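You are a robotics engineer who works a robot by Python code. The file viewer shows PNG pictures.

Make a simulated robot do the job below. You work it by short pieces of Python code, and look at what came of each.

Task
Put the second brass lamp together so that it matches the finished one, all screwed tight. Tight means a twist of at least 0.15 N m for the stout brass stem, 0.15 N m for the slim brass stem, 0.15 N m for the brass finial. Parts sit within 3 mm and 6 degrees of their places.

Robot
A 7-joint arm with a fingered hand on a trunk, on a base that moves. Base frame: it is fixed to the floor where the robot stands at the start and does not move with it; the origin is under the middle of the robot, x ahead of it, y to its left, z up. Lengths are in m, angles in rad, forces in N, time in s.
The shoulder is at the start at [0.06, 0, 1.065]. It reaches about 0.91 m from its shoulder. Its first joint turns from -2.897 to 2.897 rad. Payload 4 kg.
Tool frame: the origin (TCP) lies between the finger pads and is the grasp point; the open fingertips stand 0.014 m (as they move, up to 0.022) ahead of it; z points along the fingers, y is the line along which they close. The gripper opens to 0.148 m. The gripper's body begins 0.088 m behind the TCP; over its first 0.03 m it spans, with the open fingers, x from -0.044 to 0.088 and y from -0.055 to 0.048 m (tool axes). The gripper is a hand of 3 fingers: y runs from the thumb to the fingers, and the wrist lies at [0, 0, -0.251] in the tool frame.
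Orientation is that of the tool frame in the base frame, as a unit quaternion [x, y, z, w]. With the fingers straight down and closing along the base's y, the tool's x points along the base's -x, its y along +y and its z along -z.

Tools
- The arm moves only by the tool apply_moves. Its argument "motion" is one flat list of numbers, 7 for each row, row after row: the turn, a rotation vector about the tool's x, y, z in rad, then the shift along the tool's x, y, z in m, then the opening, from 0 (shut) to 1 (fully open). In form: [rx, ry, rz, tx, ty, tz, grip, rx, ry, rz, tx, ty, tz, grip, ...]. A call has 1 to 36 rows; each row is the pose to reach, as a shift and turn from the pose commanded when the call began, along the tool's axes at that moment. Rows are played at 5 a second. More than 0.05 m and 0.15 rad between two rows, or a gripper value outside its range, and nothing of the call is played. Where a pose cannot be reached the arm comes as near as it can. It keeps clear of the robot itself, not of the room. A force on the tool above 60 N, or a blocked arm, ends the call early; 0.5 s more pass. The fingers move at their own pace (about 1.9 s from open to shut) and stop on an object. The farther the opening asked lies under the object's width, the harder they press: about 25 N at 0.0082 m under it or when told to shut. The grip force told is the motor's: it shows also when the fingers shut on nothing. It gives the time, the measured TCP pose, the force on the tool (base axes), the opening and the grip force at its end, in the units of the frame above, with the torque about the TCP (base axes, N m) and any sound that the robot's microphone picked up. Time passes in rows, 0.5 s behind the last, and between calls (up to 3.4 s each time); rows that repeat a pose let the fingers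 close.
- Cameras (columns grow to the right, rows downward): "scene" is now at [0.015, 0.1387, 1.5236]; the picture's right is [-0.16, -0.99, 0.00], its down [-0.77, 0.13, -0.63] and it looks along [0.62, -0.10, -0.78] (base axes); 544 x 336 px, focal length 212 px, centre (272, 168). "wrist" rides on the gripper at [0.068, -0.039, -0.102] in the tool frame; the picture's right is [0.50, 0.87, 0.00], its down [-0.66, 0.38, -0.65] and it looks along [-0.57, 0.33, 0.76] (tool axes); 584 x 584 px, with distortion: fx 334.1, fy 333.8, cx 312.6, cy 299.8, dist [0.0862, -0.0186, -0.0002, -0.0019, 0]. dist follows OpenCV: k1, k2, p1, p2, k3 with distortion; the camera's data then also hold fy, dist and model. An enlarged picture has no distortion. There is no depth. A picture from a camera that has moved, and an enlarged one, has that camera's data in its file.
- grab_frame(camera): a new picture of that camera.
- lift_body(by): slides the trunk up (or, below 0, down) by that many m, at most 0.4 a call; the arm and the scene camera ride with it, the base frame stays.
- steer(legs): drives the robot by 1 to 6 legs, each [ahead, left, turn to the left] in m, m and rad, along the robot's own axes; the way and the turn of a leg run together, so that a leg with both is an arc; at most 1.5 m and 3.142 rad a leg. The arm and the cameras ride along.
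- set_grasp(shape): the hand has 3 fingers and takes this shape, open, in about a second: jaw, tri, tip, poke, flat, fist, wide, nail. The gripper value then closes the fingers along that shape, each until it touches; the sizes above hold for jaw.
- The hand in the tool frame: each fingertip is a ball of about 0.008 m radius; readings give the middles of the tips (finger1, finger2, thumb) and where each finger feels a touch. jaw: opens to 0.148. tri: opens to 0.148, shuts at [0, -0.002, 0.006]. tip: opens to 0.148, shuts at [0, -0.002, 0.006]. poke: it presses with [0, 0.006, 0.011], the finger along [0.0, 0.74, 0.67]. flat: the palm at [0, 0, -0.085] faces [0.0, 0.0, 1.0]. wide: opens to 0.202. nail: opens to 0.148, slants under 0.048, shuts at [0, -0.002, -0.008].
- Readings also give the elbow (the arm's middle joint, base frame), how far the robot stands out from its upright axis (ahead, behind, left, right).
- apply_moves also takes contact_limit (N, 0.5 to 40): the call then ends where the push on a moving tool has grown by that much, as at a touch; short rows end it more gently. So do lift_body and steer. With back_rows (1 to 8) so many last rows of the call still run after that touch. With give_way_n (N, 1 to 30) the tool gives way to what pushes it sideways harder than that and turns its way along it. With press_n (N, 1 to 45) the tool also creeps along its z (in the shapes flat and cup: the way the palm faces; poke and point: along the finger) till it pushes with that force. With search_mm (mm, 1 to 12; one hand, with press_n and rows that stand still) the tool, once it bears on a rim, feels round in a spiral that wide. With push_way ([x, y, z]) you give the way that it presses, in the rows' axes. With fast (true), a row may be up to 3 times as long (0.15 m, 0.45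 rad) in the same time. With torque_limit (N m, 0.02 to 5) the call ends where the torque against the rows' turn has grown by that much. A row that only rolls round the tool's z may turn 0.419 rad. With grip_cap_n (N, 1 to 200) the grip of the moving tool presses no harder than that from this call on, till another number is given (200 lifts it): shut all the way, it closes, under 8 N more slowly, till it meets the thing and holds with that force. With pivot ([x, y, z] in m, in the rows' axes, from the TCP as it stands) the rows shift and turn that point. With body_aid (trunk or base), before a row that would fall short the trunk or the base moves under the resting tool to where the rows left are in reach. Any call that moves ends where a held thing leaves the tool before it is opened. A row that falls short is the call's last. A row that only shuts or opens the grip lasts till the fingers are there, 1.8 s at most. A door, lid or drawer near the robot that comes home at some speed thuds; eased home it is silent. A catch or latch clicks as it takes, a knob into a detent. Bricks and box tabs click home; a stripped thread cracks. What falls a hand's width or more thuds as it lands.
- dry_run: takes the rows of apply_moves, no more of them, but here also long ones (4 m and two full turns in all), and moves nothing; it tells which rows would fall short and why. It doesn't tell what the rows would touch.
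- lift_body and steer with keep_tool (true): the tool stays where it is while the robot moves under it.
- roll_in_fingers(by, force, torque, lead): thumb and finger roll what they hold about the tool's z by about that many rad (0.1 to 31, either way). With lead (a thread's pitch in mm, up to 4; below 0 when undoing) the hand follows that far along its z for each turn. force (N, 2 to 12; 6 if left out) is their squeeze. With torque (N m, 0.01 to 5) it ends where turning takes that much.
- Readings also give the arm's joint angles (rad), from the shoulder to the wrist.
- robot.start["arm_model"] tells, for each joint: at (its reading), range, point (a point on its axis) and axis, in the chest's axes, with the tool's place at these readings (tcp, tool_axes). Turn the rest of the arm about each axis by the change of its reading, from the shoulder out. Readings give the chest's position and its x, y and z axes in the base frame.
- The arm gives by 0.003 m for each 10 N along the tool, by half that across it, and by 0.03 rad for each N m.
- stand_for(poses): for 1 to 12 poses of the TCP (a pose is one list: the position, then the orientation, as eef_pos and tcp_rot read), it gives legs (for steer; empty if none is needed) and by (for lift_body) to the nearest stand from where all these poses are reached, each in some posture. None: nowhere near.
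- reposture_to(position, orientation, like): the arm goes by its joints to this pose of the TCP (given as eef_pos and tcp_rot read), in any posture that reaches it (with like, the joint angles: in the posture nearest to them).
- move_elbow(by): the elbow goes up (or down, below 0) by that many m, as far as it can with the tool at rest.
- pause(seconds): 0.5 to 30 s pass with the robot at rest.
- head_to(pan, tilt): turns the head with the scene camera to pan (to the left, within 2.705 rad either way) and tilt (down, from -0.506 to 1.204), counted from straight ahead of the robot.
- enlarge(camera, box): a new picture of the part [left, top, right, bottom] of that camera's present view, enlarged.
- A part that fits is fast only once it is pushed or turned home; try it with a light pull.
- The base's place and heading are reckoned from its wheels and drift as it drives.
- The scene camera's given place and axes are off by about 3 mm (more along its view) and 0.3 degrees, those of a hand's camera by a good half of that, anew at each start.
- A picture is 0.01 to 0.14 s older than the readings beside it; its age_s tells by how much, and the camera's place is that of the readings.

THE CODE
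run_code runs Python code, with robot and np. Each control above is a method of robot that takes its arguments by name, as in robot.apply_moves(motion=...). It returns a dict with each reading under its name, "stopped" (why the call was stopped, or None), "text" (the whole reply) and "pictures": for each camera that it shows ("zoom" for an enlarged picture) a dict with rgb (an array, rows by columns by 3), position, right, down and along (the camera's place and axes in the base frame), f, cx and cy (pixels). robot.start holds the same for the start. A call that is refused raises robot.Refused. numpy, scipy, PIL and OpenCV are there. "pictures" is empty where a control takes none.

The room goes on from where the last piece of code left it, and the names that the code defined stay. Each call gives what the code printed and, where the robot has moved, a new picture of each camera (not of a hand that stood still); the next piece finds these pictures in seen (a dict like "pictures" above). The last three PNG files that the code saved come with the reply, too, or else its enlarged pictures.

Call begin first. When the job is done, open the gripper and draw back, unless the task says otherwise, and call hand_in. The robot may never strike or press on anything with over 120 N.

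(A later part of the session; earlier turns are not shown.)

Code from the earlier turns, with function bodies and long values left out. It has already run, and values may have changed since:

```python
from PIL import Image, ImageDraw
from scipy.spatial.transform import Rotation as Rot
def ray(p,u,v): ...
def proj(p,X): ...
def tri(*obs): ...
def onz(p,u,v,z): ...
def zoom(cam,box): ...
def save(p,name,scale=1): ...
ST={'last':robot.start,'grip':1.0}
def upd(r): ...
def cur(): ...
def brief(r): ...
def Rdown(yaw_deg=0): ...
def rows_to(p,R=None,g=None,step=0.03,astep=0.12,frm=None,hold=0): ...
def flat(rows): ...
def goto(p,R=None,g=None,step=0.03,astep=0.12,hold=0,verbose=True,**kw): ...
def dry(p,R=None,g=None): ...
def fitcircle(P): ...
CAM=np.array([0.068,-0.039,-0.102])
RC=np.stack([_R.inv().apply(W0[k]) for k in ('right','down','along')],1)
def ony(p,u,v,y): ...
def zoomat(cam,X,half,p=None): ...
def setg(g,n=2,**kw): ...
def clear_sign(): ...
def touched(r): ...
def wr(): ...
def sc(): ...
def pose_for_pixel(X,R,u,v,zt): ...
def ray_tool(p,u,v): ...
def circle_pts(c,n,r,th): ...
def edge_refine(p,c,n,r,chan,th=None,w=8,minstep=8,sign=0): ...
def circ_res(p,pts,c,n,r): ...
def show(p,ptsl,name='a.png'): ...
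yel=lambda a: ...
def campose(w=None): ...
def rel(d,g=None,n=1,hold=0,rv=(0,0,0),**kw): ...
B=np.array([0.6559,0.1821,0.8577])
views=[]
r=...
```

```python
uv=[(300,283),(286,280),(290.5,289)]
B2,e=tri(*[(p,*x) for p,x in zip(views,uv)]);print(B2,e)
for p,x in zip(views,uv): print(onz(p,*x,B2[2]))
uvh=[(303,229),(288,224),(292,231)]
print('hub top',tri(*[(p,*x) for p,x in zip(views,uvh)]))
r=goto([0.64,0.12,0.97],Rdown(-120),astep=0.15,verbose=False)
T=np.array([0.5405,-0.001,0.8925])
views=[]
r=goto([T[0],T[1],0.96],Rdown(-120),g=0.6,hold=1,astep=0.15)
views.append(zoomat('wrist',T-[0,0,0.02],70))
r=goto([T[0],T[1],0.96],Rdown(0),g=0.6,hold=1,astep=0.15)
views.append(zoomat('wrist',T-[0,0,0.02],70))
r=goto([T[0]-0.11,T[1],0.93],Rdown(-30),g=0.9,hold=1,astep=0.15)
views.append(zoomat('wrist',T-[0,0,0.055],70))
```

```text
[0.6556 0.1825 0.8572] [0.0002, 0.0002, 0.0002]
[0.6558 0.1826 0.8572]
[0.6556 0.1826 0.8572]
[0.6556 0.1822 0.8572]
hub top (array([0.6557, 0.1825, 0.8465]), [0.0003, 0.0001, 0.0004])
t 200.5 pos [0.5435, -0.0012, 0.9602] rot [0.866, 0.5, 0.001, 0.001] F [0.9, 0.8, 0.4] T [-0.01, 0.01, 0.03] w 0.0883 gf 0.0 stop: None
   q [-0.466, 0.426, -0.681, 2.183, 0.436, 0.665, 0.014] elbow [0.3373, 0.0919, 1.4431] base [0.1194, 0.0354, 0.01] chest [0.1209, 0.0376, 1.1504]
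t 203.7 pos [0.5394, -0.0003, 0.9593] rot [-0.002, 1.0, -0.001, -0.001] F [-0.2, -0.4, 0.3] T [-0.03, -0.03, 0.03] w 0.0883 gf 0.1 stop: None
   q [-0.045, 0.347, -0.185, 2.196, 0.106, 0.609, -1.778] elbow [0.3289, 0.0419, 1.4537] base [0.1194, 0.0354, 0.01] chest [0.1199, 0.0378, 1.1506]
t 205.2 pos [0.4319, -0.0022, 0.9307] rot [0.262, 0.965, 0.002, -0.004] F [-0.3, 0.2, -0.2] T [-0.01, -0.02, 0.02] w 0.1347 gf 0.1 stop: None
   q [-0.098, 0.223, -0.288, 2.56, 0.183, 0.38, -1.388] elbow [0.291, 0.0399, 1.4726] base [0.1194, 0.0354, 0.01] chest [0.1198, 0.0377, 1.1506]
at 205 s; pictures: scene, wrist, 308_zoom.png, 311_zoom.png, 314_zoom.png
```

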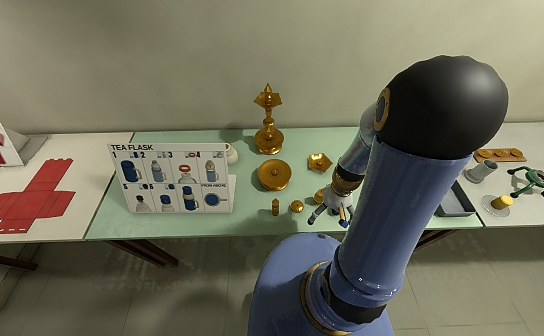

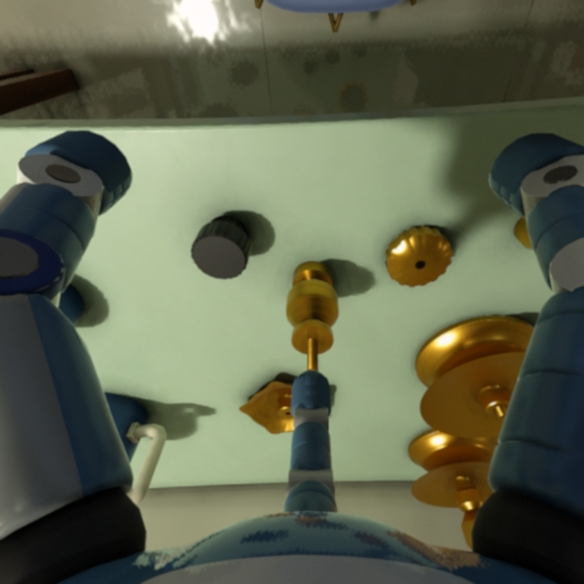

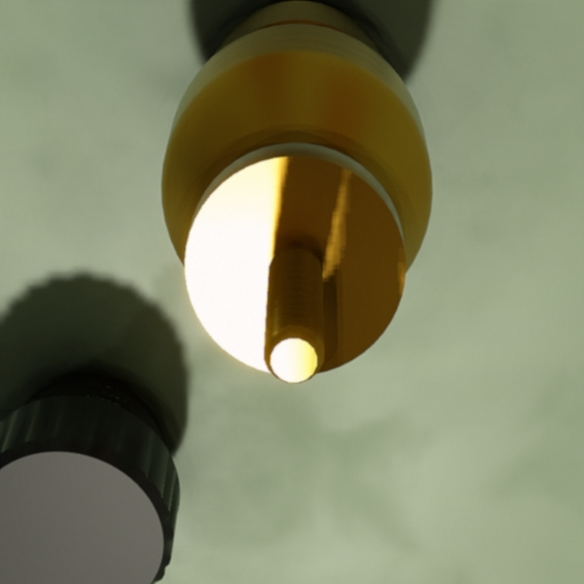

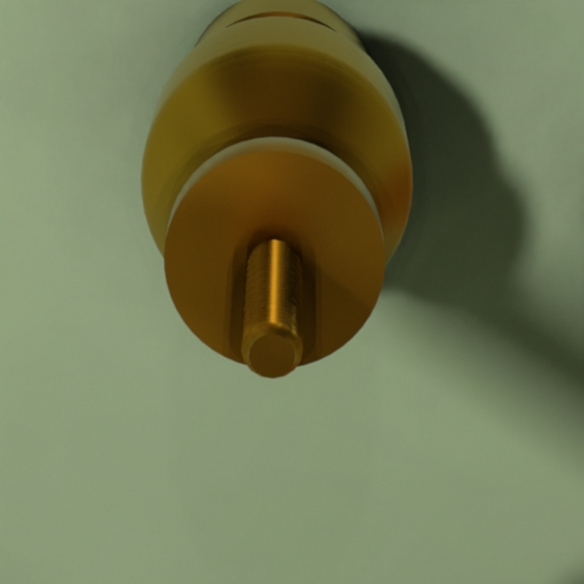

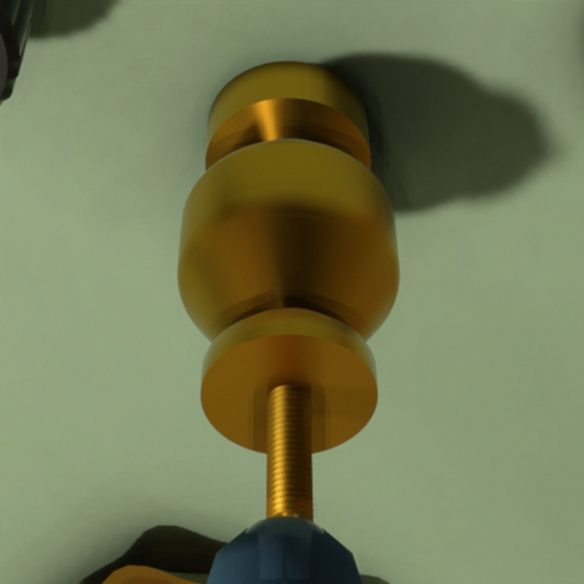

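```python
T,e=tri((views[0],294,360),(views[1],272.5,355));print(T,e)
print('collar top',tri((views[0],295,268),(views[1],274,257),(views[2],289.5,393)))
def rad_sil(p,u,v,ax):
    o,d=ray(p,u,v);dd=d[:2];t=((ax[:2]-o[:2])@dd)/(dd@dd);X=o+t*d;return round(float(np.linalg.norm(X[:2]-ax[:2])),4),round(float(X[2]),4)
def z_near(p,u,v,ax,r):
    o,d=ray(p,u,v);a=d[:2]@d[:2];b=2*d[:2]@(o[:2]-ax[:2]);c=np.sum((o[:2]-ax[:2])**2)-r*r
    t=(-b-np.sqrt(b*b-4*a*c))/(2*a);return round(float((o+t*d)[2]),4)
v=views[2]
for a,b,vv in ((206,371,155),(178,400,270),(201,378,395),(267,312,450)): print(rad_sil(v,a,vv,T),rad_sil(v,b,vv,T))
for vv,rr in ((62,0.0175),(100,0.0175),(140,0.022),(205,0.022),(308,0.0162),(335,0.0162)): print(vv,z_near(v,288,vv,T,rr))
s=zoomat('scene',T-[0,0,0.05],45)
```

```text
[ 0.5415 -0.0028  0.8929] [0.0004, 0.0004]
collar top (array([ 0.5413, -0.0025,  0.8626]), [0.0003, 0.0009, 0.0008])
(0.0169, 0.7944) (0.019, 0.7951)
(0.0208, 0.8324) (0.0228, 0.8331)
(0.0149, 0.8644) (0.0168, 0.8648)
(0.003, 0.8762) (0.0048, 0.8763)
62 0.7823
100 0.7965
140 0.8164
205 0.8363
308 0.8577
335 0.8644
at 205 s; pictures: 317_zoom.png
```

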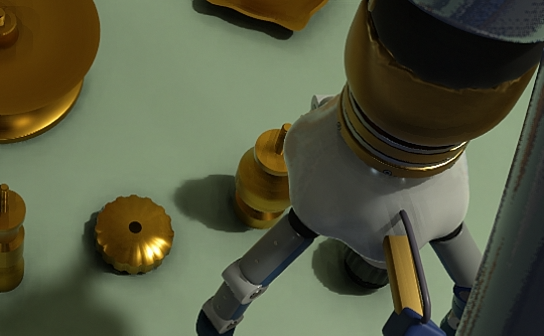

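```python
def est():
    p1,R1=cur();p2,R2=campose();return (p1+p2+R2.apply(DCAM))/2,R2
DCAM=np.zeros(3)
def settle(P,R,tol=0.0007,it=3,**kw):
    for i in range(it):
        p,Rm=est();d=np.array(P)-p;rv=(R*Rm.inv()).as_rotvec()
        if np.linalg.norm(d)<tol and np.linalg.norm(rv)<0.005: break
        rel(d*0.8,rv=rv*0.8,n=int(np.ceil(max(np.linalg.norm(d)/0.005,1))),hold=1,**kw)
    p,Rm=est();print('settled',p,np.degrees((Rm*R.inv()).as_rotvec()))
T=np.array([0.5414,-0.0024,0.8929])
r=goto([0.45,0,0.96],Rdown(-30),g=0.48,verbose=False)
r=goto([T[0],T[1],0.95],Rdown(-30))
r=goto([T[0],T[1],0.86],Rdown(-30),step=0.015,contact_limit=4)
r=goto([T[0],T[1],0.832],Rdown(-30),step=0.006,contact_limit=4)
settle([T[0],T[1],0.832],Rdown(-30));print(ST['last'].get('touch'))
```

```text
t 208.1 pos [0.541, -0.0022, 0.9519] rot [0.258, 0.966, -0.001, 0.0] F [-0.2, -0.4, -0.6] T [-0.01, 0.0, 0.0] w 0.0692 gf 0.0 stop: None
   q [-0.161, 0.382, -0.318, 2.19, 0.206, 0.595, -1.346] elbow [0.3391, 0.0554, 1.4522] base [0.1193, 0.0354, 0.01] chest [0.1195, 0.0378, 1.1511]
t 212.2 pos [0.5399, -0.0014, 0.859] rot [0.262, 0.965, -0.002, 0.0] F [-0.4, 0.1, 0.1] T [0.03, 0.01, -0.02] w 0.0692 gf 0.0 stop: None
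   q [-0.037, 0.625, -0.18, 2.199, 0.312, 0.339, -1.436] elbow [0.4065, 0.0465, 1.4028] base [0.1194, 0.0354, 0.01] chest [0.1197, 0.0377, 1.1511]
t 213.8 pos [0.5418, -0.0012, 0.8335] rot [0.257, 0.966, 0.004, -0.001] F [-0.6, -1.0, 0.4] T [-0.01, 0.02, -0.03] w 0.0692 gf 0.1 stop: None
   q [0.014, 0.703, -0.127, 2.175, 0.326, 0.283, -1.464] elbow [0.425, 0.0358, 1.3859] base [0.1194, 0.0354, 0.01] chest [0.1198, 0.0377, 1.1511]
settled [ 0.5423 -0.0026  0.832 ] [-0.073   0.0643  0.1304]
None
at 215 s; pictures: scene, wrist
```

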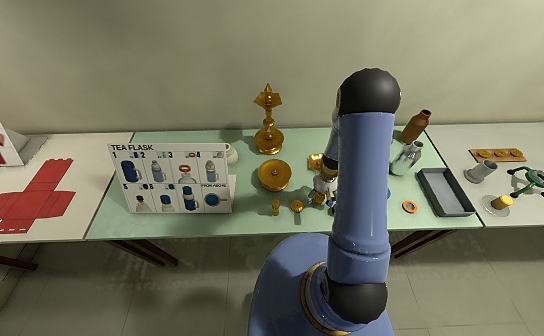

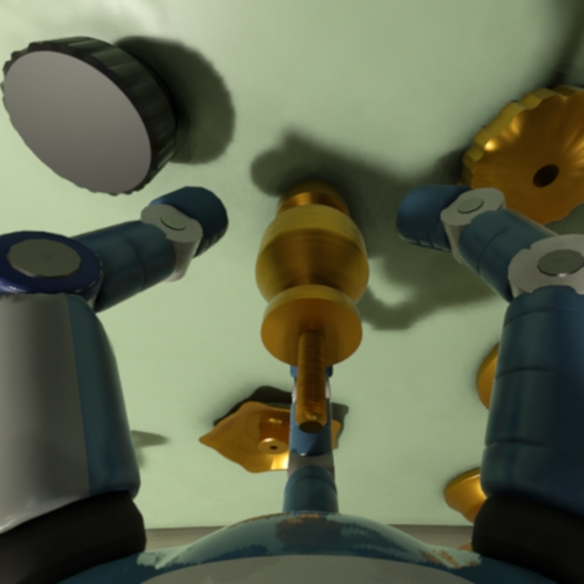

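```python
def tipinfo(r):
    print('w',r['grip_width'],'gf',r['grasp_force'],'tips',r['fingertips'],'touch',r.get('touch'))
    if r.get('touch') and all(isinstance(x,(list,tuple)) for x in r['touch']): print('   touch circle',fitcircle(r['touch'])[:2])
g0=wr()
r=setg(0.0,n=3,grip_cap_n=5);tipinfo(r)
r=setg(0.0,n=4,grip_cap_n=20);tipinfo(r);brief(r)
g1=wr();pgrip=est()[0]
r=rel([0,0,0.03],n=6,hold=3);brief(r);tipinfo(r);print(r['mean force'])
g2=wr()
Image.fromarray(np.hstack([g['rgb'][150:450,212:412] for g in (g0,g1,g2)])).resize((1200,600)).save('a.png')
```

```text
w 0.0383 gf 5.3 tips [[0.024, 0.0136, 0.0057], [-0.0239, 0.0129, 0.006], [0.0005, -0.0267, 0.0062]] touch [[0.0198, 0.0111, 0.0058], [-0.0181, 0.0115, 0.006], [-0.0013, -0.0222, 0.0061]]
   touch circle (array([ 0.0007, -0.0002]), np.float64(0.02214227238135691))
w 0.0377 gf 20.3 tips [[0.0225, 0.0124, 0.0063], [-0.0223, 0.0141, 0.0061], [0.0004, -0.026, 0.0062]] touch [[0.0188, 0.0115, 0.0063], [-0.0176, 0.0115, 0.0063], [-0.0007, -0.0205, 0.0058]]
   touch circle (array([0.0006, 0.0006]), np.float64(0.021189135275781115))
t 218.4 pos [0.5402, -0.0017, 0.8321] rot [0.258, 0.966, -0.001, 0.0] F [-1.1, -0.5, 0.4] T [-0.01, 0.02, 0.0] w 0.0377 gf 20.3 stop: None
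   q [0.0, 0.703, -0.138, 2.182, 0.323, 0.276, -1.454] elbow [0.4264, 0.0348, 1.3819] base [0.1194, 0.0354, 0.01] chest [0.1199, 0.0377, 1.1511]
t 220.3 pos [0.5418, -0.0027, 0.863] rot [0.258, 0.966, 0.003, -0.001] F [-0.4, 0.1, -7.5] T [0.03, 0.01, -0.04] w 0.0377 gf 19.9 stop: None
   q [-0.049, 0.621, -0.199, 2.192, 0.353, 0.36, -1.485] elbow [0.4042, 0.0448, 1.4068] base [0.1194, 0.0354, 0.01] chest [0.1195, 0.0375, 1.1529]
w 0.0377 gf 19.9 tips [[0.0225, 0.0124, 0.0063], [-0.0223, 0.0141, 0.0061], [0.0004, -0.026, 0.0062]] touch [[0.0184, 0.0111, 0.0064], [-0.0187, 0.0103, 0.0055], [-0.0003, -0.022, 0.0061]]
   touch circle (array([ 0.0001, -0.0004]), np.float64(0.021616013839173748))
[0.03, -0.07, -6.91]
at 220 s; pictures: scene, wrist, a.png
```

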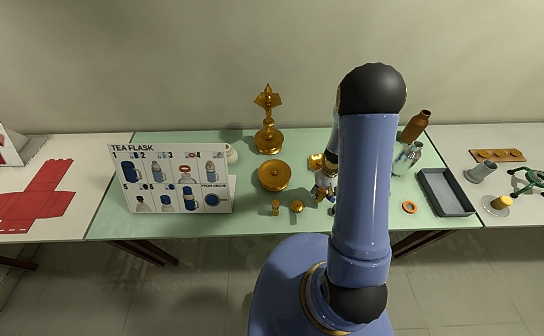

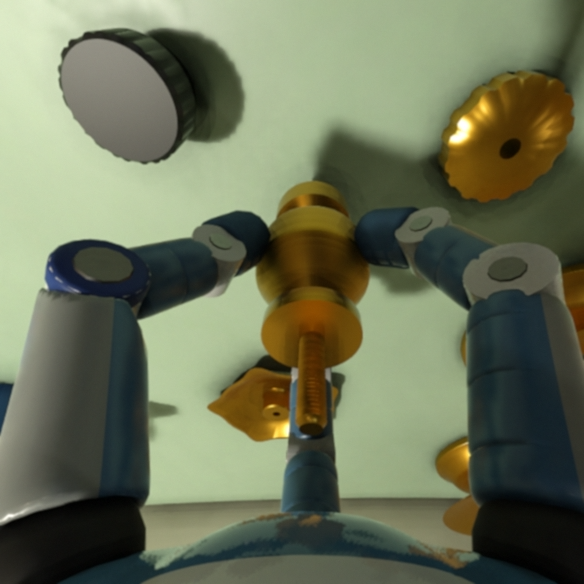

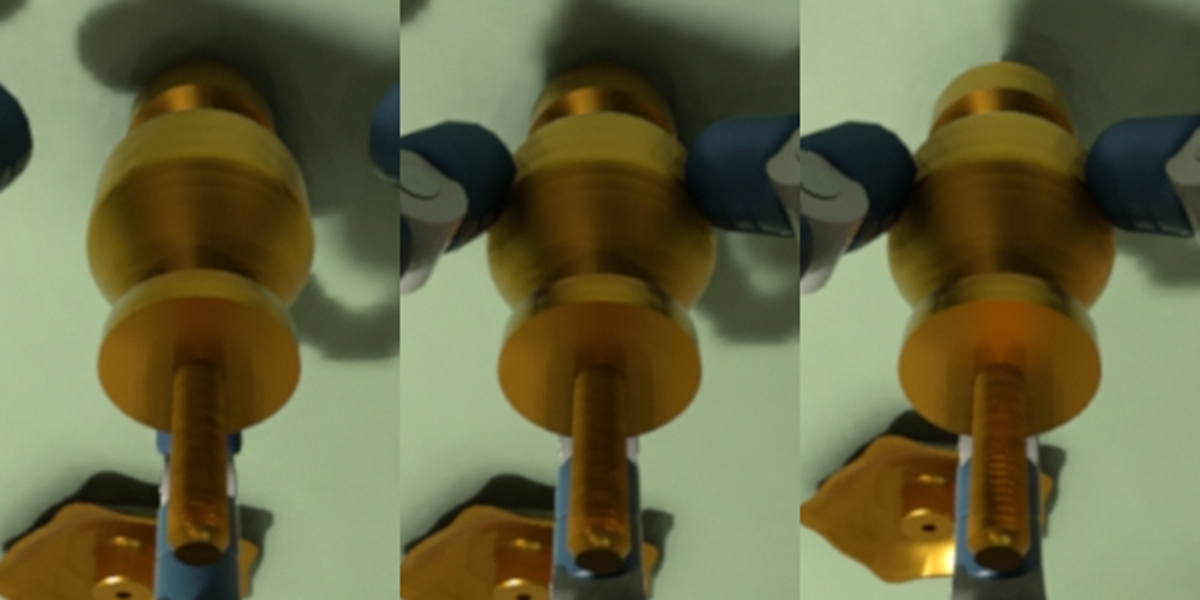

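```python
r=goto([T[0],T[1],0.95],Rdown(-30),step=0.015,grip_cap_n=25,verbose=False)
r=goto([B2[0],B2[1],0.95],Rdown(-30),step=0.015)
r=goto([B2[0],B2[1],0.916],Rdown(-30),step=0.008)
settle([B2[0],B2[1],0.916],Rdown(-30));tipinfo(ST['last'])
g3=wr()
Image.fromarray(np.hstack([g['rgb'][150:450,212:412] for g in (g0,g2,g3)])).resize((1200,600)).save('a.png')
s=zoomat('scene',[B2[0],B2[1],0.87],45);save(s,'b.png',2)
```

```text
t 225.4 pos [0.6579, 0.1834, 0.9485] rot [0.258, 0.966, -0.002, -0.001] F [0.2, 0.4, -6.8] T [0.01, -0.01, -0.01] w 0.0376 gf 25.5 stop: None
   q [-0.478, 0.682, -0.271, 1.651, 0.223, 0.841, -0.922] elbow [0.3967, 0.1432, 1.3884] base [0.1194, 0.0354, 0.01] chest [0.1215, 0.0377, 1.1505]
t 226.9 pos [0.6555, 0.1832, 0.9185] rot [0.261, 0.965, 0.001, 0.002] F [0.4, 0.9, -6.6] T [0.0, 0.03, 0.01] w 0.0376 gf 25.2 stop: None
   q [-0.463, 0.733, -0.248, 1.676, 0.243, 0.759, -0.93] elbow [0.4078, 0.1466, 1.3765] base [0.1194, 0.0354, 0.01] chest [0.1215, 0.0377, 1.1505]
settled [0.6555 0.182  0.9164] [ 0.117  -0.0698  0.2931]
w 0.0376 gf 24.7 tips [[0.0225, 0.0124, 0.0063], [-0.0223, 0.0141, 0.0061], [0.0004, -0.026, 0.0062]] touch [[0.0185, 0.0109, 0.0051], [-0.0198, 0.0109, 0.0056], [0.0003, -0.0206, 0.0058]]
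   touch circle (array([-0.0007,  0.001 ]), np.float64(0.021577589711962223))
at 229 s; pictures: scene, wrist, a.png, b.png
```

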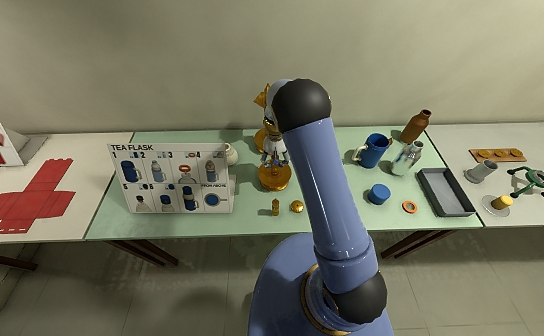

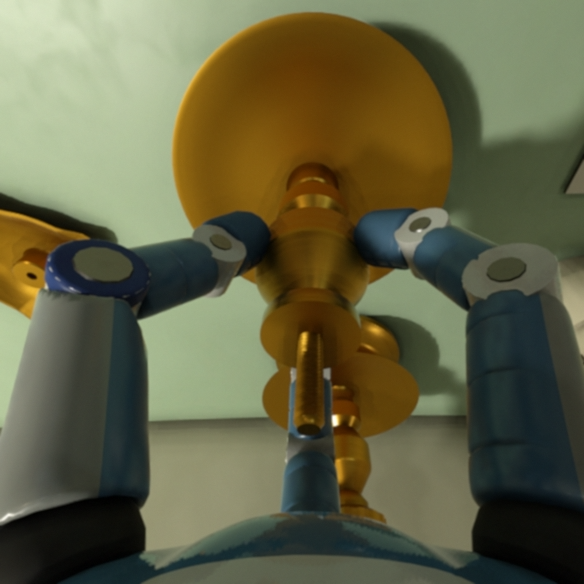

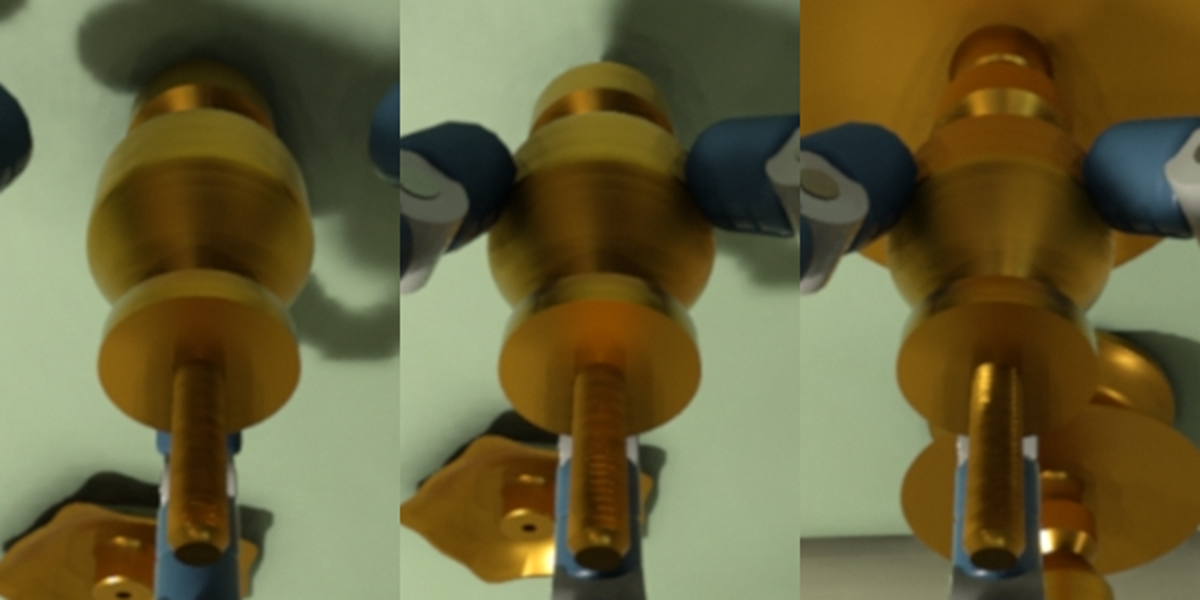

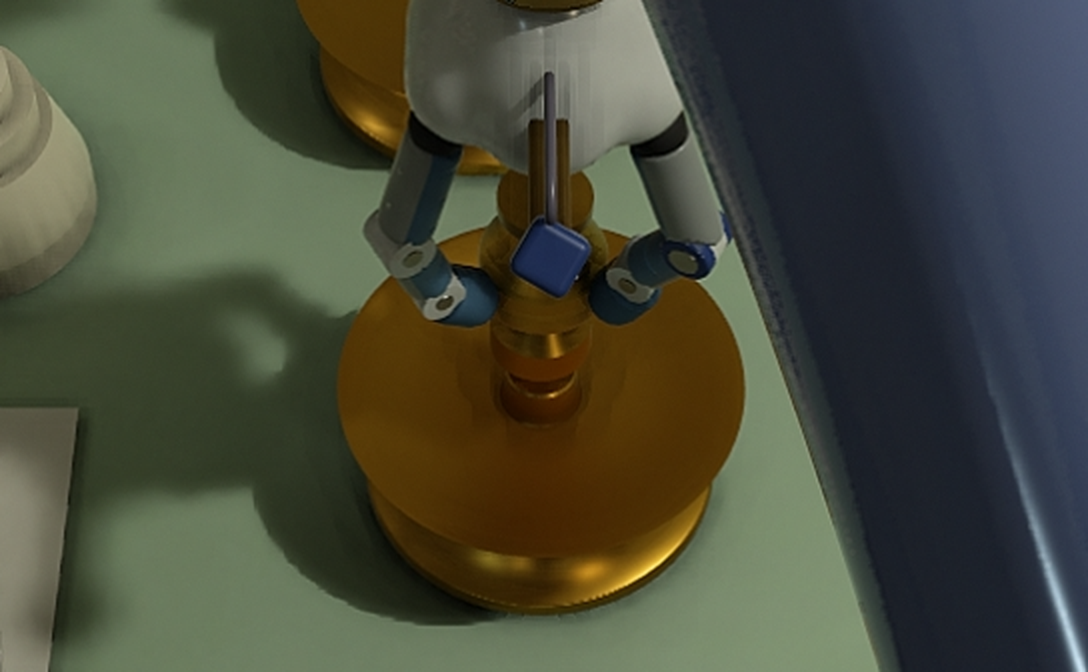

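```python
def feel_down(n,stopF,step=0.001,comply=True):
    for i in range(n):
        F=np.array(ST['last']['force'])
        dxy=np.where(np.abs(F[:2])>2.0,np.sign(F[:2])*0.0003,0) if comply else np.zeros(2)
        r=rel([dxy[0],dxy[1],-step],hold=2);p=est()[0]
        print(p,r.get('mean force'),r['force'],r['torque'])
        Fm=r.get('mean force') or r['force']
        if Fm[2]>stopF or r['stopped']: break
    return r
r=feel_down(18,0.0)
z=zoom('wrist',[263,140,363,240])
```

```text
[0.6555 0.182  0.9165] [0.06, -0.14, -6.86] [-0.5, -0.2, -6.8] [0.0, 0.02, 0.0]
[0.6554 0.183  0.9158] [0.37, 0.48, -6.58] [-0.3, -0.2, -6.7] [-0.01, -0.03, 0.0]
[0.6554 0.1826 0.913 ] [-0.52, -0.26, -7.12] [0.0, -0.7, -7.9] [0.0, -0.03, 0.05]
[0.6566 0.182  0.9121] [0.14, -0.26, -7.08] [-0.2, -1.2, -7.0] [0.0, 0.01, 0.01]
[0.6551 0.1811 0.9112] [0.3, 0.39, -7.14] [-1.1, -0.2, -6.6] [0.01, 0.01, 0.0]
[0.6552 0.1812 0.9112] [-0.04, 0.17, -6.85] [0.0, -1.0, -7.2] [0.01, -0.02, 0.02]
[0.6549 0.1826 0.9095] [-0.53, -0.3, -6.88] [1.0, 0.5, -6.7] [0.03, 0.03, 0.02]
[0.6553 0.1827 0.9091] [0.33, 0.28, -6.31] [0.7, 0.2, -6.7] [-0.02, -0.01, -0.01]
[0.656  0.1835 0.9078] [0.52, -0.39, -6.86] [-0.2, 0.1, -6.8] [-0.04, -0.02, -0.01]
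[0.6563 0.1822 0.9058] [-0.56, -0.16, -7.24] [-1.3, -0.5, -6.3] [-0.04, 0.03, 0.01]
[0.6562 0.1825 0.9057] [-0.25, -0.41, -7.23] [-2.2, -0.3, -7.7] [-0.09, 0.0, -0.05]
[0.6559 0.1827 0.9052] [-1.7, -0.65, -6.62] [-1.7, -0.3, -5.5] [-0.05, 0.01, -0.01]
[0.6557 0.1827 0.9052] [0.68, -0.91, -5.43] [1.2, -0.5, -6.0] [-0.05, 0.0, 0.0]
[0.6555 0.1825 0.905 ] [2.13, -0.85, -2.37] [3.4, 0.2, -2.6] [-0.01, -0.05, -0.04]
[0.6557 0.1825 0.9048] [0.23, -0.89, 0.32] [0.8, -1.3, 0.3] [-0.05, -0.01, -0.06]
at 240 s; pictures: scene, wrist, 382_zoom.png
```

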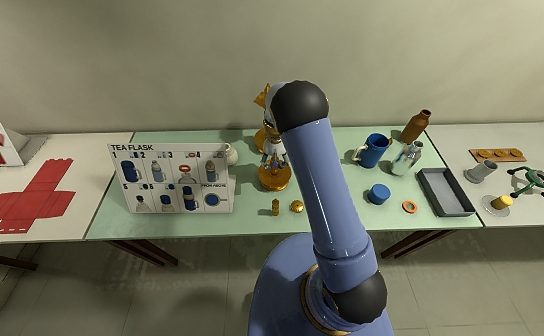

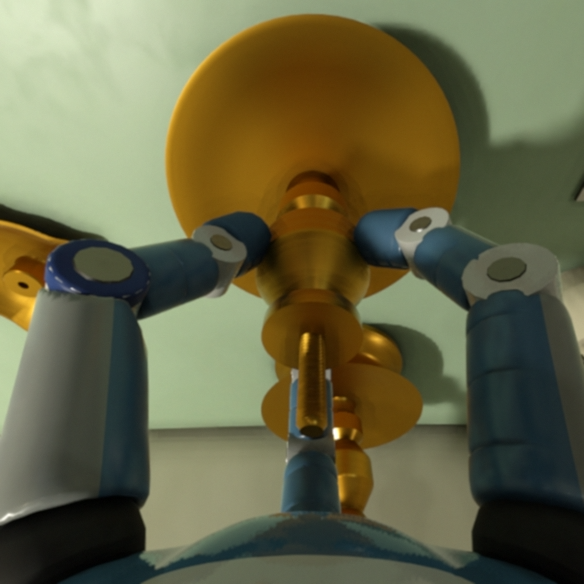

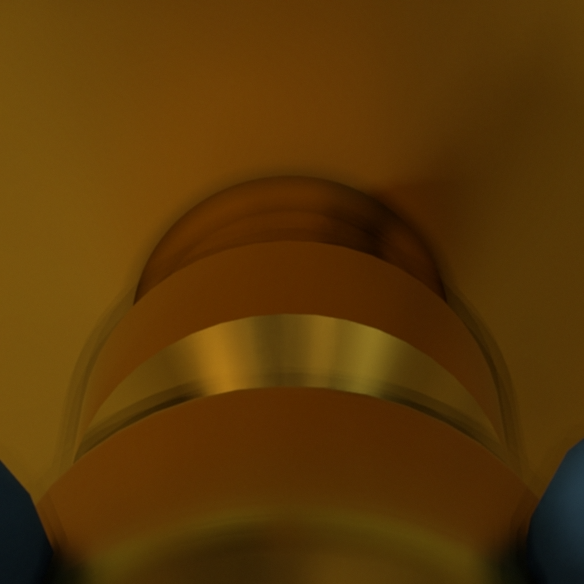

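```python
def twist(a,step=0.15,hold=0,dz=0.0,**kw):
    n=int(np.ceil(abs(a)/step));g=ST['grip']
    rows=[[0,0,a*i/n,0,0,dz*i/n,g] for i in range(1,n+1)];rows+=[rows[-1]]*hold
    return upd(robot.apply_moves(motion=flat(rows),**kw))
def yaw(): 
    R=cur()[1];return float(np.degrees((R*Rdown(0).inv()).as_euler('zyx')[0]))
for k in range(3):
    r=twist(1.0,step=0.125,press_n=3,torque_limit=0.25)
    print(est()[0],yaw(),r['force'],r['torque'],r['stopped'],r.get('sound'))
    if r['stopped']:break
print(r['text'])
```

```text
[0.6553 0.182  0.9049] -87.56870019452185 [-0.8, -1.1, -1.5] [0.0, 0.02, 0.01] None None
[0.6549 0.1827 0.9049] -144.72428253111124 [0.0, 2.6, -3.2] [0.04, 0.04, -0.01] None None
[0.6545 0.1825 0.9041] 157.98677780468893 [2.6, 3.3, -2.1] [0.11, -0.05, 0.04] None None
time_s: 246.7
eef_pos: [0.655, 0.1824, 0.9045]
tcp_rot: [0.982, -0.191, -0.001, 0.001]
force: [2.6, 3.3, -2.1]
torque: [0.11, -0.05, 0.04]
grip_width: 0.0376
grasp_force: 25.1
shape: tip
fingertips: [[0.0225, 0.0124, 0.0063], [-0.0229, 0.0122, 0.005], [0.0003, -0.0259, 0.0063]]
touch: [[0.0185, 0.011, 0.006], [-0.0182, 0.0094, 0.0044], [0.0002, -0.0214, 0.0061]]
joint angles: [-0.855, 0.939, -0.833, 1.676, 0.843, 0.925, 1.649]
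elbow: [0.3886, 0.2388, 1.3289]
joints allow a turn about the tool's z of: [1.571, -5.934]
trunk travel left (down, up): [-0.586, 0.004]
robot x, y, heading: [0.1194, 0.0354, 0.01]
stands out: [0.644, 0.333, 0.33, 0.301]
chest position: [0.1216, 0.0379, 1.1506]
chest axes: [[0.9999, 0.0104, -0.0005], [-0.0104, 0.9999, -0.0004], [0.0005, 0.0004, 1.0]]
head pan, tilt: [0.0, 0.949]
at 247 s; pictures: scene, wrist
```

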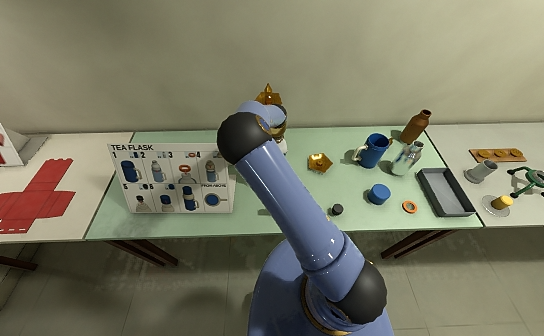

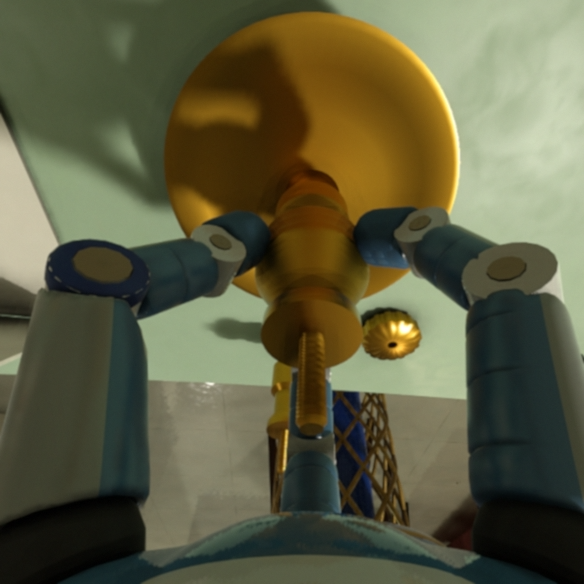

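```python
r=rel([0.0003,0.0004,0],hold=2);print(r['force'])
for i in range(4):
    r=rel([0,0,0.001],hold=2);print(est()[0],r.get('mean force'))
    if r['mean force'][2]<-11: break
n=i+1
for i in range(n):
    r=rel([0,0,-0.001],hold=2);print(est()[0],r.get('mean force'))
```

```text
[0.6, 0.4, -4.7]
[0.6557 0.1833 0.9042] [1.58, -0.02, -7.46]
[0.6556 0.1833 0.9044] [2.11, -0.67, -10.55]
[0.6556 0.1834 0.9044] [2.01, -0.56, -10.48]
[0.6556 0.1834 0.9046] [2.03, -0.94, -13.63]
[0.6556 0.1834 0.9045] [1.57, -1.17, -11.55]
[0.6555 0.1832 0.9043] [2.13, 0.86, -8.39]
[0.6557 0.1833 0.9042] [-0.39, 0.0, -5.74]
[0.6556 0.1834 0.904 ] [1.96, -0.42, -2.7]
at 257 s; pictures: scene, wrist
```

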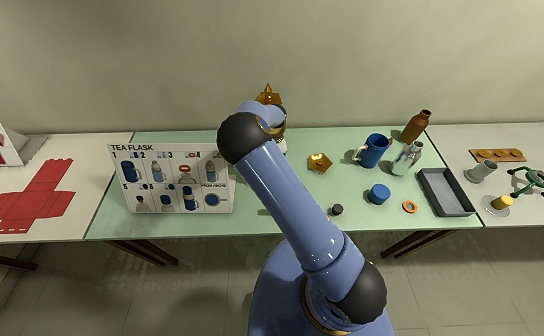

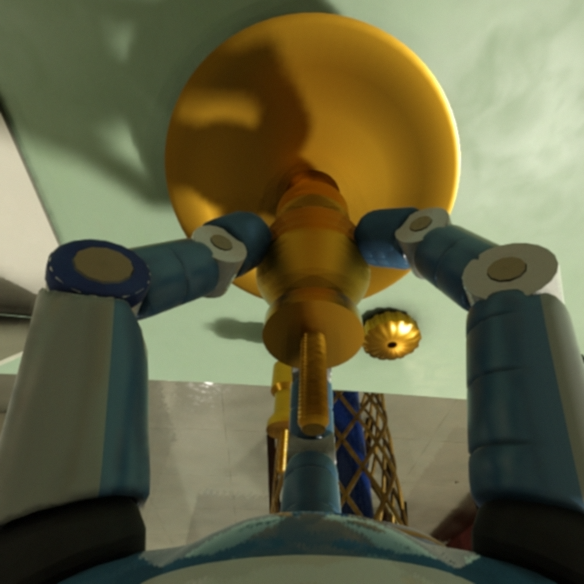

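```python
def stroke(ax,ztcp,gopen,y0=0,a=3.2,cap=20,tl=0.2,press=3,step=0.16):
    setg(gopen,n=1)
    cy=yaw(); cy=cy-360 if cy>90 else cy
    twist(np.radians(cy-y0),step=0.35)
    for i in range(2):
        p,Rm=est();d=np.array([ax[0],ax[1],ztcp])-p;rv=(Rdown(y0)*Rm.inv()).as_rotvec()
        if np.linalg.norm(d)<0.0008 and np.linalg.norm(rv)<0.006:break
        rel(d*0.7,rv=rv*0.7,hold=1)
    setg(0.0,n=1,grip_cap_n=6)
    r=setg(0.0,n=3,grip_cap_n=cap);f0=r.get('mean force');z0=est()[0]
    kw=dict(torque_limit=tl)
    if press: kw['press_n']=press
    r=twist(a,step=step,**kw)
    print('F0',f0,'z0',z0,'->',est()[0],'yaw',round(yaw(),1),'F',r['force'],'T',r['torque'],'w',r['grip_width'],r['stopped'],r.get('sound'))
    return r
zt=0.904
for k in range(4):
    r=stroke(B2,zt,0.40)
    zt-=0.0015*3.2/6.283
    if r['stopped']:break
```

```text
F0 [-0.01, 0.3, 0.0] z0 [0.6558 0.1836 0.9028] -> [0.655  0.1826 0.902 ] yaw 176.6 F [-0.2, -2.8, 1.7] T [-0.01, -0.02, 0.01] w 0.0408 None None
F0 [-0.31, -1.19, -0.03] z0 [0.6555 0.182  0.903 ] -> [0.6556 0.1832 0.9018] yaw 176.7 F [-0.3, 1.7, 2.3] T [0.01, -0.02, 0.06] w 0.038 None None
F0 [-0.7, 0.16, -0.17] z0 [0.6547 0.1827 0.9025] -> [0.6549 0.1823 0.9011] yaw 176.3 F [-1.4, 0.4, 3.3] T [-0.01, -0.06, 0.02] w 0.0398 None None
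F0 [-0.07, 0.28, 0.22] z0 [0.6555 0.1822 0.9018] -> [0.6548 0.1828 0.8999] yaw 176.4 F [-0.4, 1.9, 3.5] T [0.03, 0.05, -0.02] w 0.0387 None None
at 304 s; pictures: scene, wrist
```

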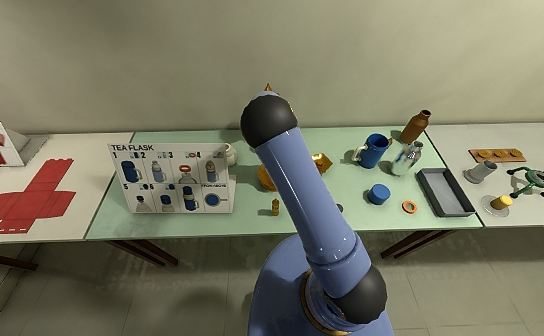

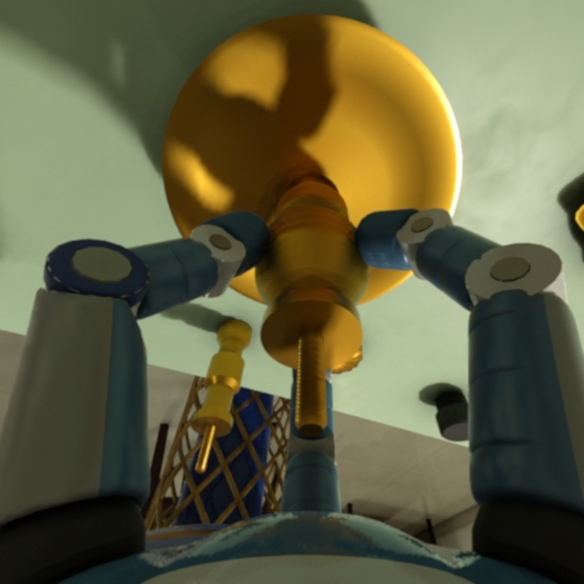

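```python
for k in range(6):
    r=stroke(B2,zt,0.40,a=2.8,step=0.08,cap=12,tl=0.18)
    zt=max(zt-0.0015*2.8/6.283,0.8985)
    if r['stopped']:break
print(r['text'])
```

```text
F0 [-0.32, -0.23, 0.09] z0 [0.6569 0.1818 0.9013] -> [0.6556 0.1831 0.9001] yaw -160.5 F [-1.9, 2.4, 3.2] T [0.04, -0.02, 0.03] w 0.0405 None None
F0 [0.35, -0.94, 0.08] z0 [0.6551 0.182  0.9006] -> [0.6561 0.1835 0.8983] yaw -160.4 F [2.4, 3.3, 2.9] T [0.07, 0.03, 0.03] w 0.0397 None None
F0 [-1.1, 0.28, -0.08] z0 [0.6562 0.182  0.8992] -> [0.6559 0.1824 0.8978] yaw -160.4 F [-0.9, 1.2, 3.0] T [0.08, 0.01, 0.05] w 0.039 None None
F0 [-0.52, -0.11, 0.08] z0 [0.6554 0.1829 0.8983] -> [0.6559 0.1824 0.8973] yaw -105.8 F [-0.9, 0.3, 1.1] T [0.07, 0.03, 0.09] w 0.0386 stopped in row 24: the torque grew by the amount asked; the commanded pose is now the measured one None
time_s: 361.4
eef_pos: [0.656, 0.1818, 0.8967]
tcp_rot: [0.798, 0.603, 0.001, 0.0]
force: [-0.9, 0.3, 1.1]
torque: [0.07, 0.03, 0.09]
grip_width: 0.0386
grasp_force: 11.5
shape: tip
fingertips: [[0.0228, 0.0131, 0.0066], [-0.0233, 0.0132, 0.0058], [0.0006, -0.0271, 0.006]]
touch: [[0.0194, 0.0102, 0.0067], [-0.019, 0.0106, 0.0042], [0.0004, -0.0216, 0.0059]]
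joint angles: [-0.393, 0.766, -0.148, 1.674, 0.159, 0.71, 0.45]
elbow: [0.4208, 0.1329, 1.3696]
joints allow a turn about the tool's z of: [3.142, -4.363]
trunk travel left (down, up): [-0.586, 0.004]
robot x, y, heading: [0.1194, 0.0354, 0.01]
stands out: [0.592, 0.333, 0.329, 0.301]
chest position: [0.1197, 0.0386, 1.1516]
chest axes: [[0.9999, 0.0104, 0.0], [-0.0104, 0.9999, -0.0002], [0.0, 0.0002, 1.0]]
head pan, tilt: [0.0, 0.949]
stopped in row 24: the torque grew by the amount asked; the commanded pose is now the measured one
at 361 s; pictures: scene, wrist
```

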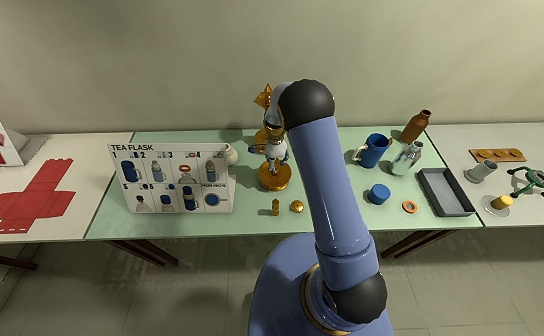

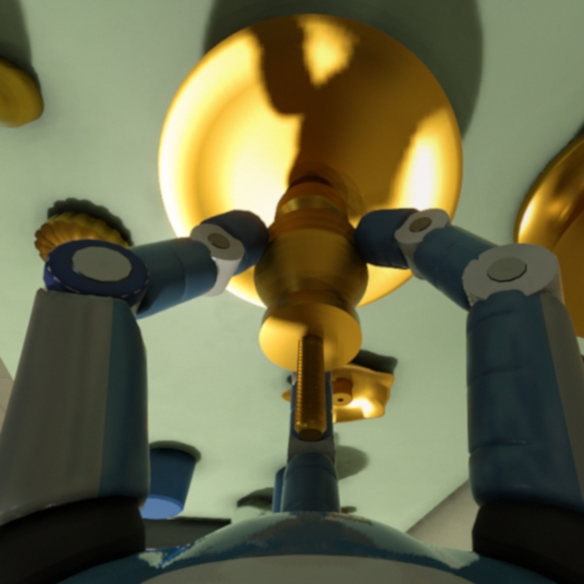

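```python
def tq(n=3):
    T=[];F=[]
    for i in range(n):
        r=upd(robot.pause(seconds=0.5));T.append(r['torque']);F.append(r.get('mean force') or r['force'])
    return np.mean(T,0),np.mean(F,0)
def tighten(goal,da=0.03,n=20):
    for i in range(n):
        r=twist(da,step=da,hold=1);T,F=tq()
        print(round(yaw(),1),'T',T,'F',F,r['stopped'],r.get('sound'),r['fingertips'][2])
        if T[2]>=goal or r['stopped']: break
r=setg(0.0,n=3,grip_cap_n=22);print(tq())
tighten(0.30,n=12)
```

```text
(array([0.0433, 0.0233, 0.1   ]), array([-0.03  ,  0.7133,  0.3867]))
-107.4 T [0.0567 0.0033 0.1867] F [0.0667 1.87   0.97  ] None None [0.0004, -0.0273, 0.006]
-109.1 T [0.02   0.0033 0.2167] F [-0.32    0.6867  2.92  ] None None [0.0, -0.0262, 0.0046]
-110.6 T [ 0.01   -0.0133  0.2233] F [2.6133 0.63   1.28  ] None None [0.0, -0.0262, 0.0046]
-112.0 T [0.0267 0.0233 0.2233] F [0.7433 0.1067 0.8367] None None [0.0, -0.0262, 0.0046]
-113.7 T [0.0067 0.01   0.2533] F [ 0.1133 -0.6033  2.9   ] None None [0.0, -0.0262, 0.0046]
-115.6 T [-0.0033  0.0067  0.28  ] F [ 0.2033 -1.3133  3.02  ] None None [0.0, -0.0262, 0.0046]
-117.2 T [ 0.01   -0.0033  0.2933] F [-0.0933 -1.63    3.4233] None None [0.0, -0.0262, 0.0046]
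-119.2 T [-0.0167 -0.0067  0.2967] F [-0.15 -0.81  0.81] None None [0.0, -0.0262, 0.0046]
-120.8 T [0.0033 0.0267 0.3   ] F [-0.5133 -0.31    2.8433] None None [0.0, -0.0262, 0.0046]
at 385 s; pictures: scene, wrist
```

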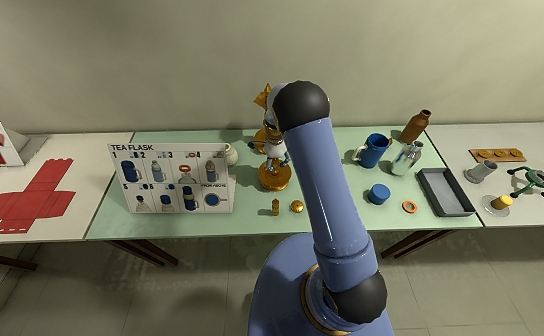

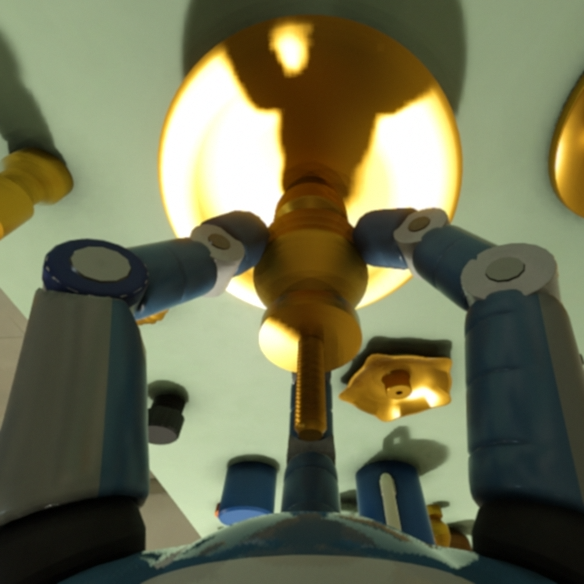

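```python
r=setg(0.45,n=2);brief(r)
r=rel([0,0,0.11],n=8);brief(r)
C=np.array([B2[0],B2[1],0.9594])
views=[]
for yw in (-120,-30,60):
    r=goto([C[0],C[1],1.01],Rdown(yw),g=0.5,hold=1,astep=0.15,verbose=False)
    views.append(zoomat('wrist',C-[0,0,0.012],60))
```

```text
t 386.2 pos [0.6566, 0.1829, 0.8964] rot [0.872, 0.489, 0.003, 0.0] F [-0.3, -0.5, 0.1] T [-0.02, 0.01, 0.02] w 0.066 gf 0.1 stop: None
   q [-0.435, 0.773, -0.209, 1.677, 0.23, 0.71, 0.665] elbow [0.4161, 0.1439, 1.3693] base [0.1194, 0.0354, 0.01] chest [0.1198, 0.0386, 1.1516]
t 388.3 pos [0.6548, 0.1828, 1.006] rot [0.872, 0.49, 0.004, -0.001] F [-0.1, -0.9, -0.3] T [0.0, 0.01, -0.03] w 0.066 gf 0.0 stop: None
   q [-0.468, 0.576, -0.253, 1.632, 0.173, 0.948, 0.709] elbow [0.3723, 0.1285, 1.4124] base [0.1194, 0.0354, 0.01] chest [0.1198, 0.0386, 1.1516]
at 394 s; pictures: scene, wrist, 543_zoom.png, 546_zoom.png, 549_zoom.png
```

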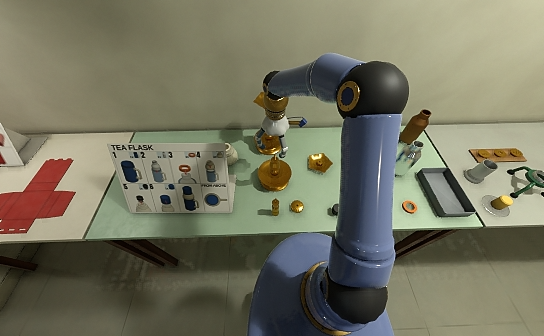

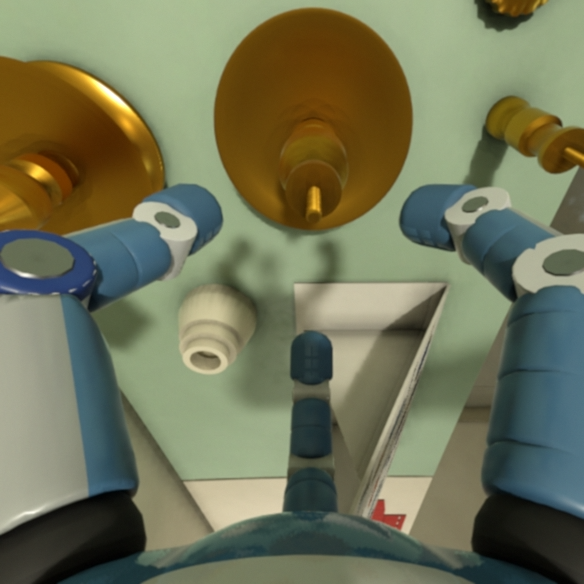

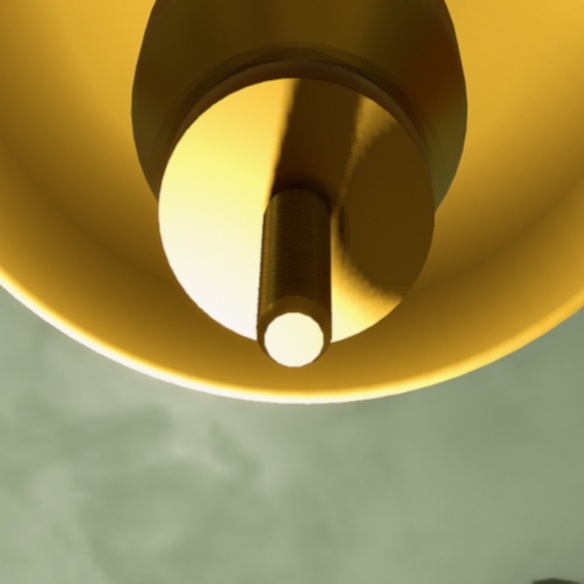

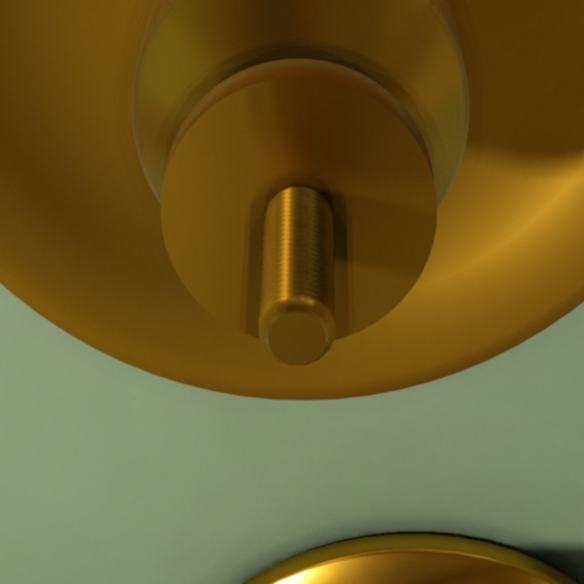

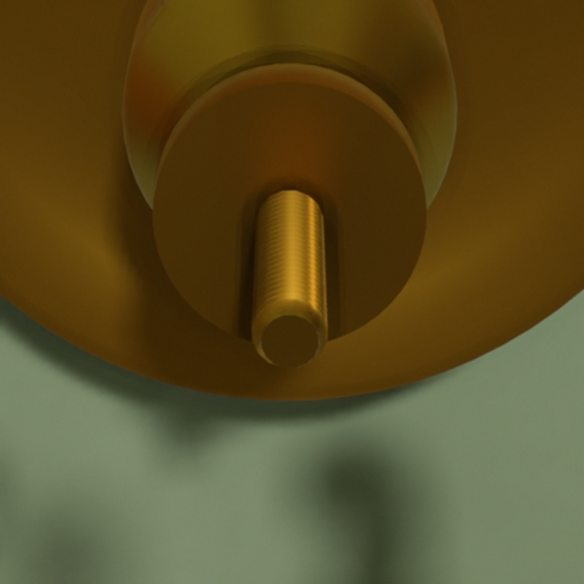

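```python
uv=[(294,339),(296,337),(289,341)]
C,e=tri(*[(p,*x) for p,x in zip(views,uv)]);print(C,e)
uvh=[(297,210),(299,208),(290,213)]
print('collar',tri(*[(p,*x) for p,x in zip(views,uvh)]))
r=goto([0.64,0.06,1.03],Rdown(0),astep=0.15,verbose=False)
# lean the tool so that the camera looks nearly level at the model
Rl=Rot.from_rotvec(np.radians(-38)*np.array([-np.sin(np.radians(50)),np.cos(np.radians(50)),0]))*Rdown(20)
print(Rl.apply(RC[:,2]),Rl.apply([0,0,1]))
Pl=np.array([0.74,-0.06,0.93]);print(Pl+Rl.apply(CAM),Pl+Rl.apply([0,0,-0.251]))
dry(Pl,Rl)
```

```text
[0.6559 0.1826 0.9591] [0.0003, 0.0004, 0.0001]
collar (array([0.6558, 0.1826, 0.927 ]), [0.0004, 0.0004, 0.0001])
[ 0.6301  0.7521 -0.1931] [ 0.3957  0.4716 -0.788 ]
[ 0.6598 -0.1553  0.9621] [ 0.6407 -0.1784  1.1278]
every row is in reach
fingertips at the last pose, as now bent (base frame): [[0.701, -0.045, 0.913], [0.764, -0.029, 0.954], [0.761, -0.095, 0.913]]
at 396 s; pictures: scene, wrist
```

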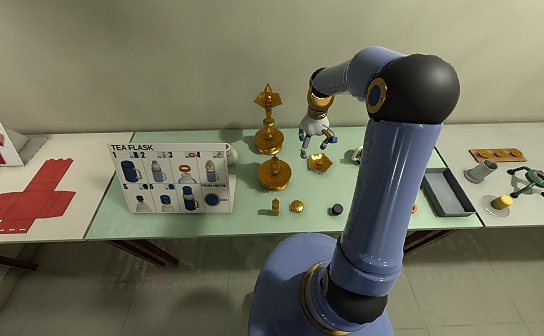

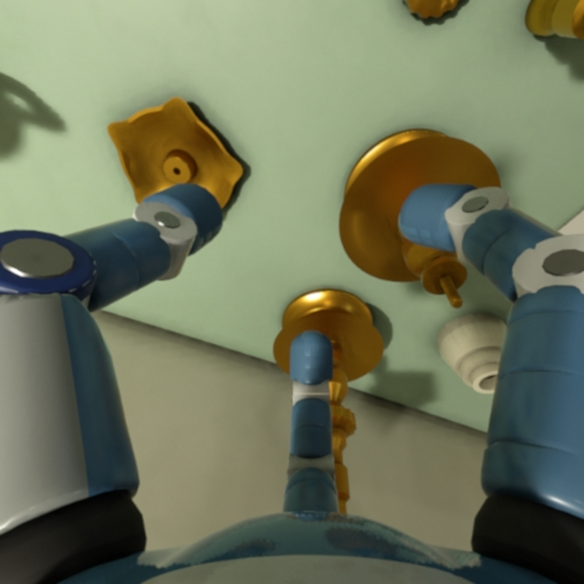

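```python
r=goto([0.74,-0.06,0.94],Rl,g=1.0,step=0.02,hold=1)
wm=wr()
M=np.array([0.88,0.213,0.0])
m1=zoomat('wrist',M+[0,0,0.86],70,wm);m2=zoomat('wrist',M+[0,0,0.95],55,wm);m3=zoomat('wrist',M+[0,0,1.07],70,wm)
Image.fromarray(np.vstack([m['rgb'][:,92:492] for m in (m1,m2,m3)])[::-1,::-1]).save('a.png')
```

```text
t 398.6 pos [0.741, -0.0594, 0.9403] rot [-0.167, 0.931, 0.209, 0.248] F [0.2, 0.4, 0.7] T [0.01, 0.0, 0.02] w 0.1473 gf 0.0 stop: None
   q [0.911, 0.942, 0.686, 1.604, 0.197, 0.583, -2.578] elbow [0.3775, -0.1729, 1.3276] base [0.1194, 0.0354, 0.01] chest [0.1198, 0.0383, 1.152]
at 399 s; pictures: scene, wrist, a.png
```

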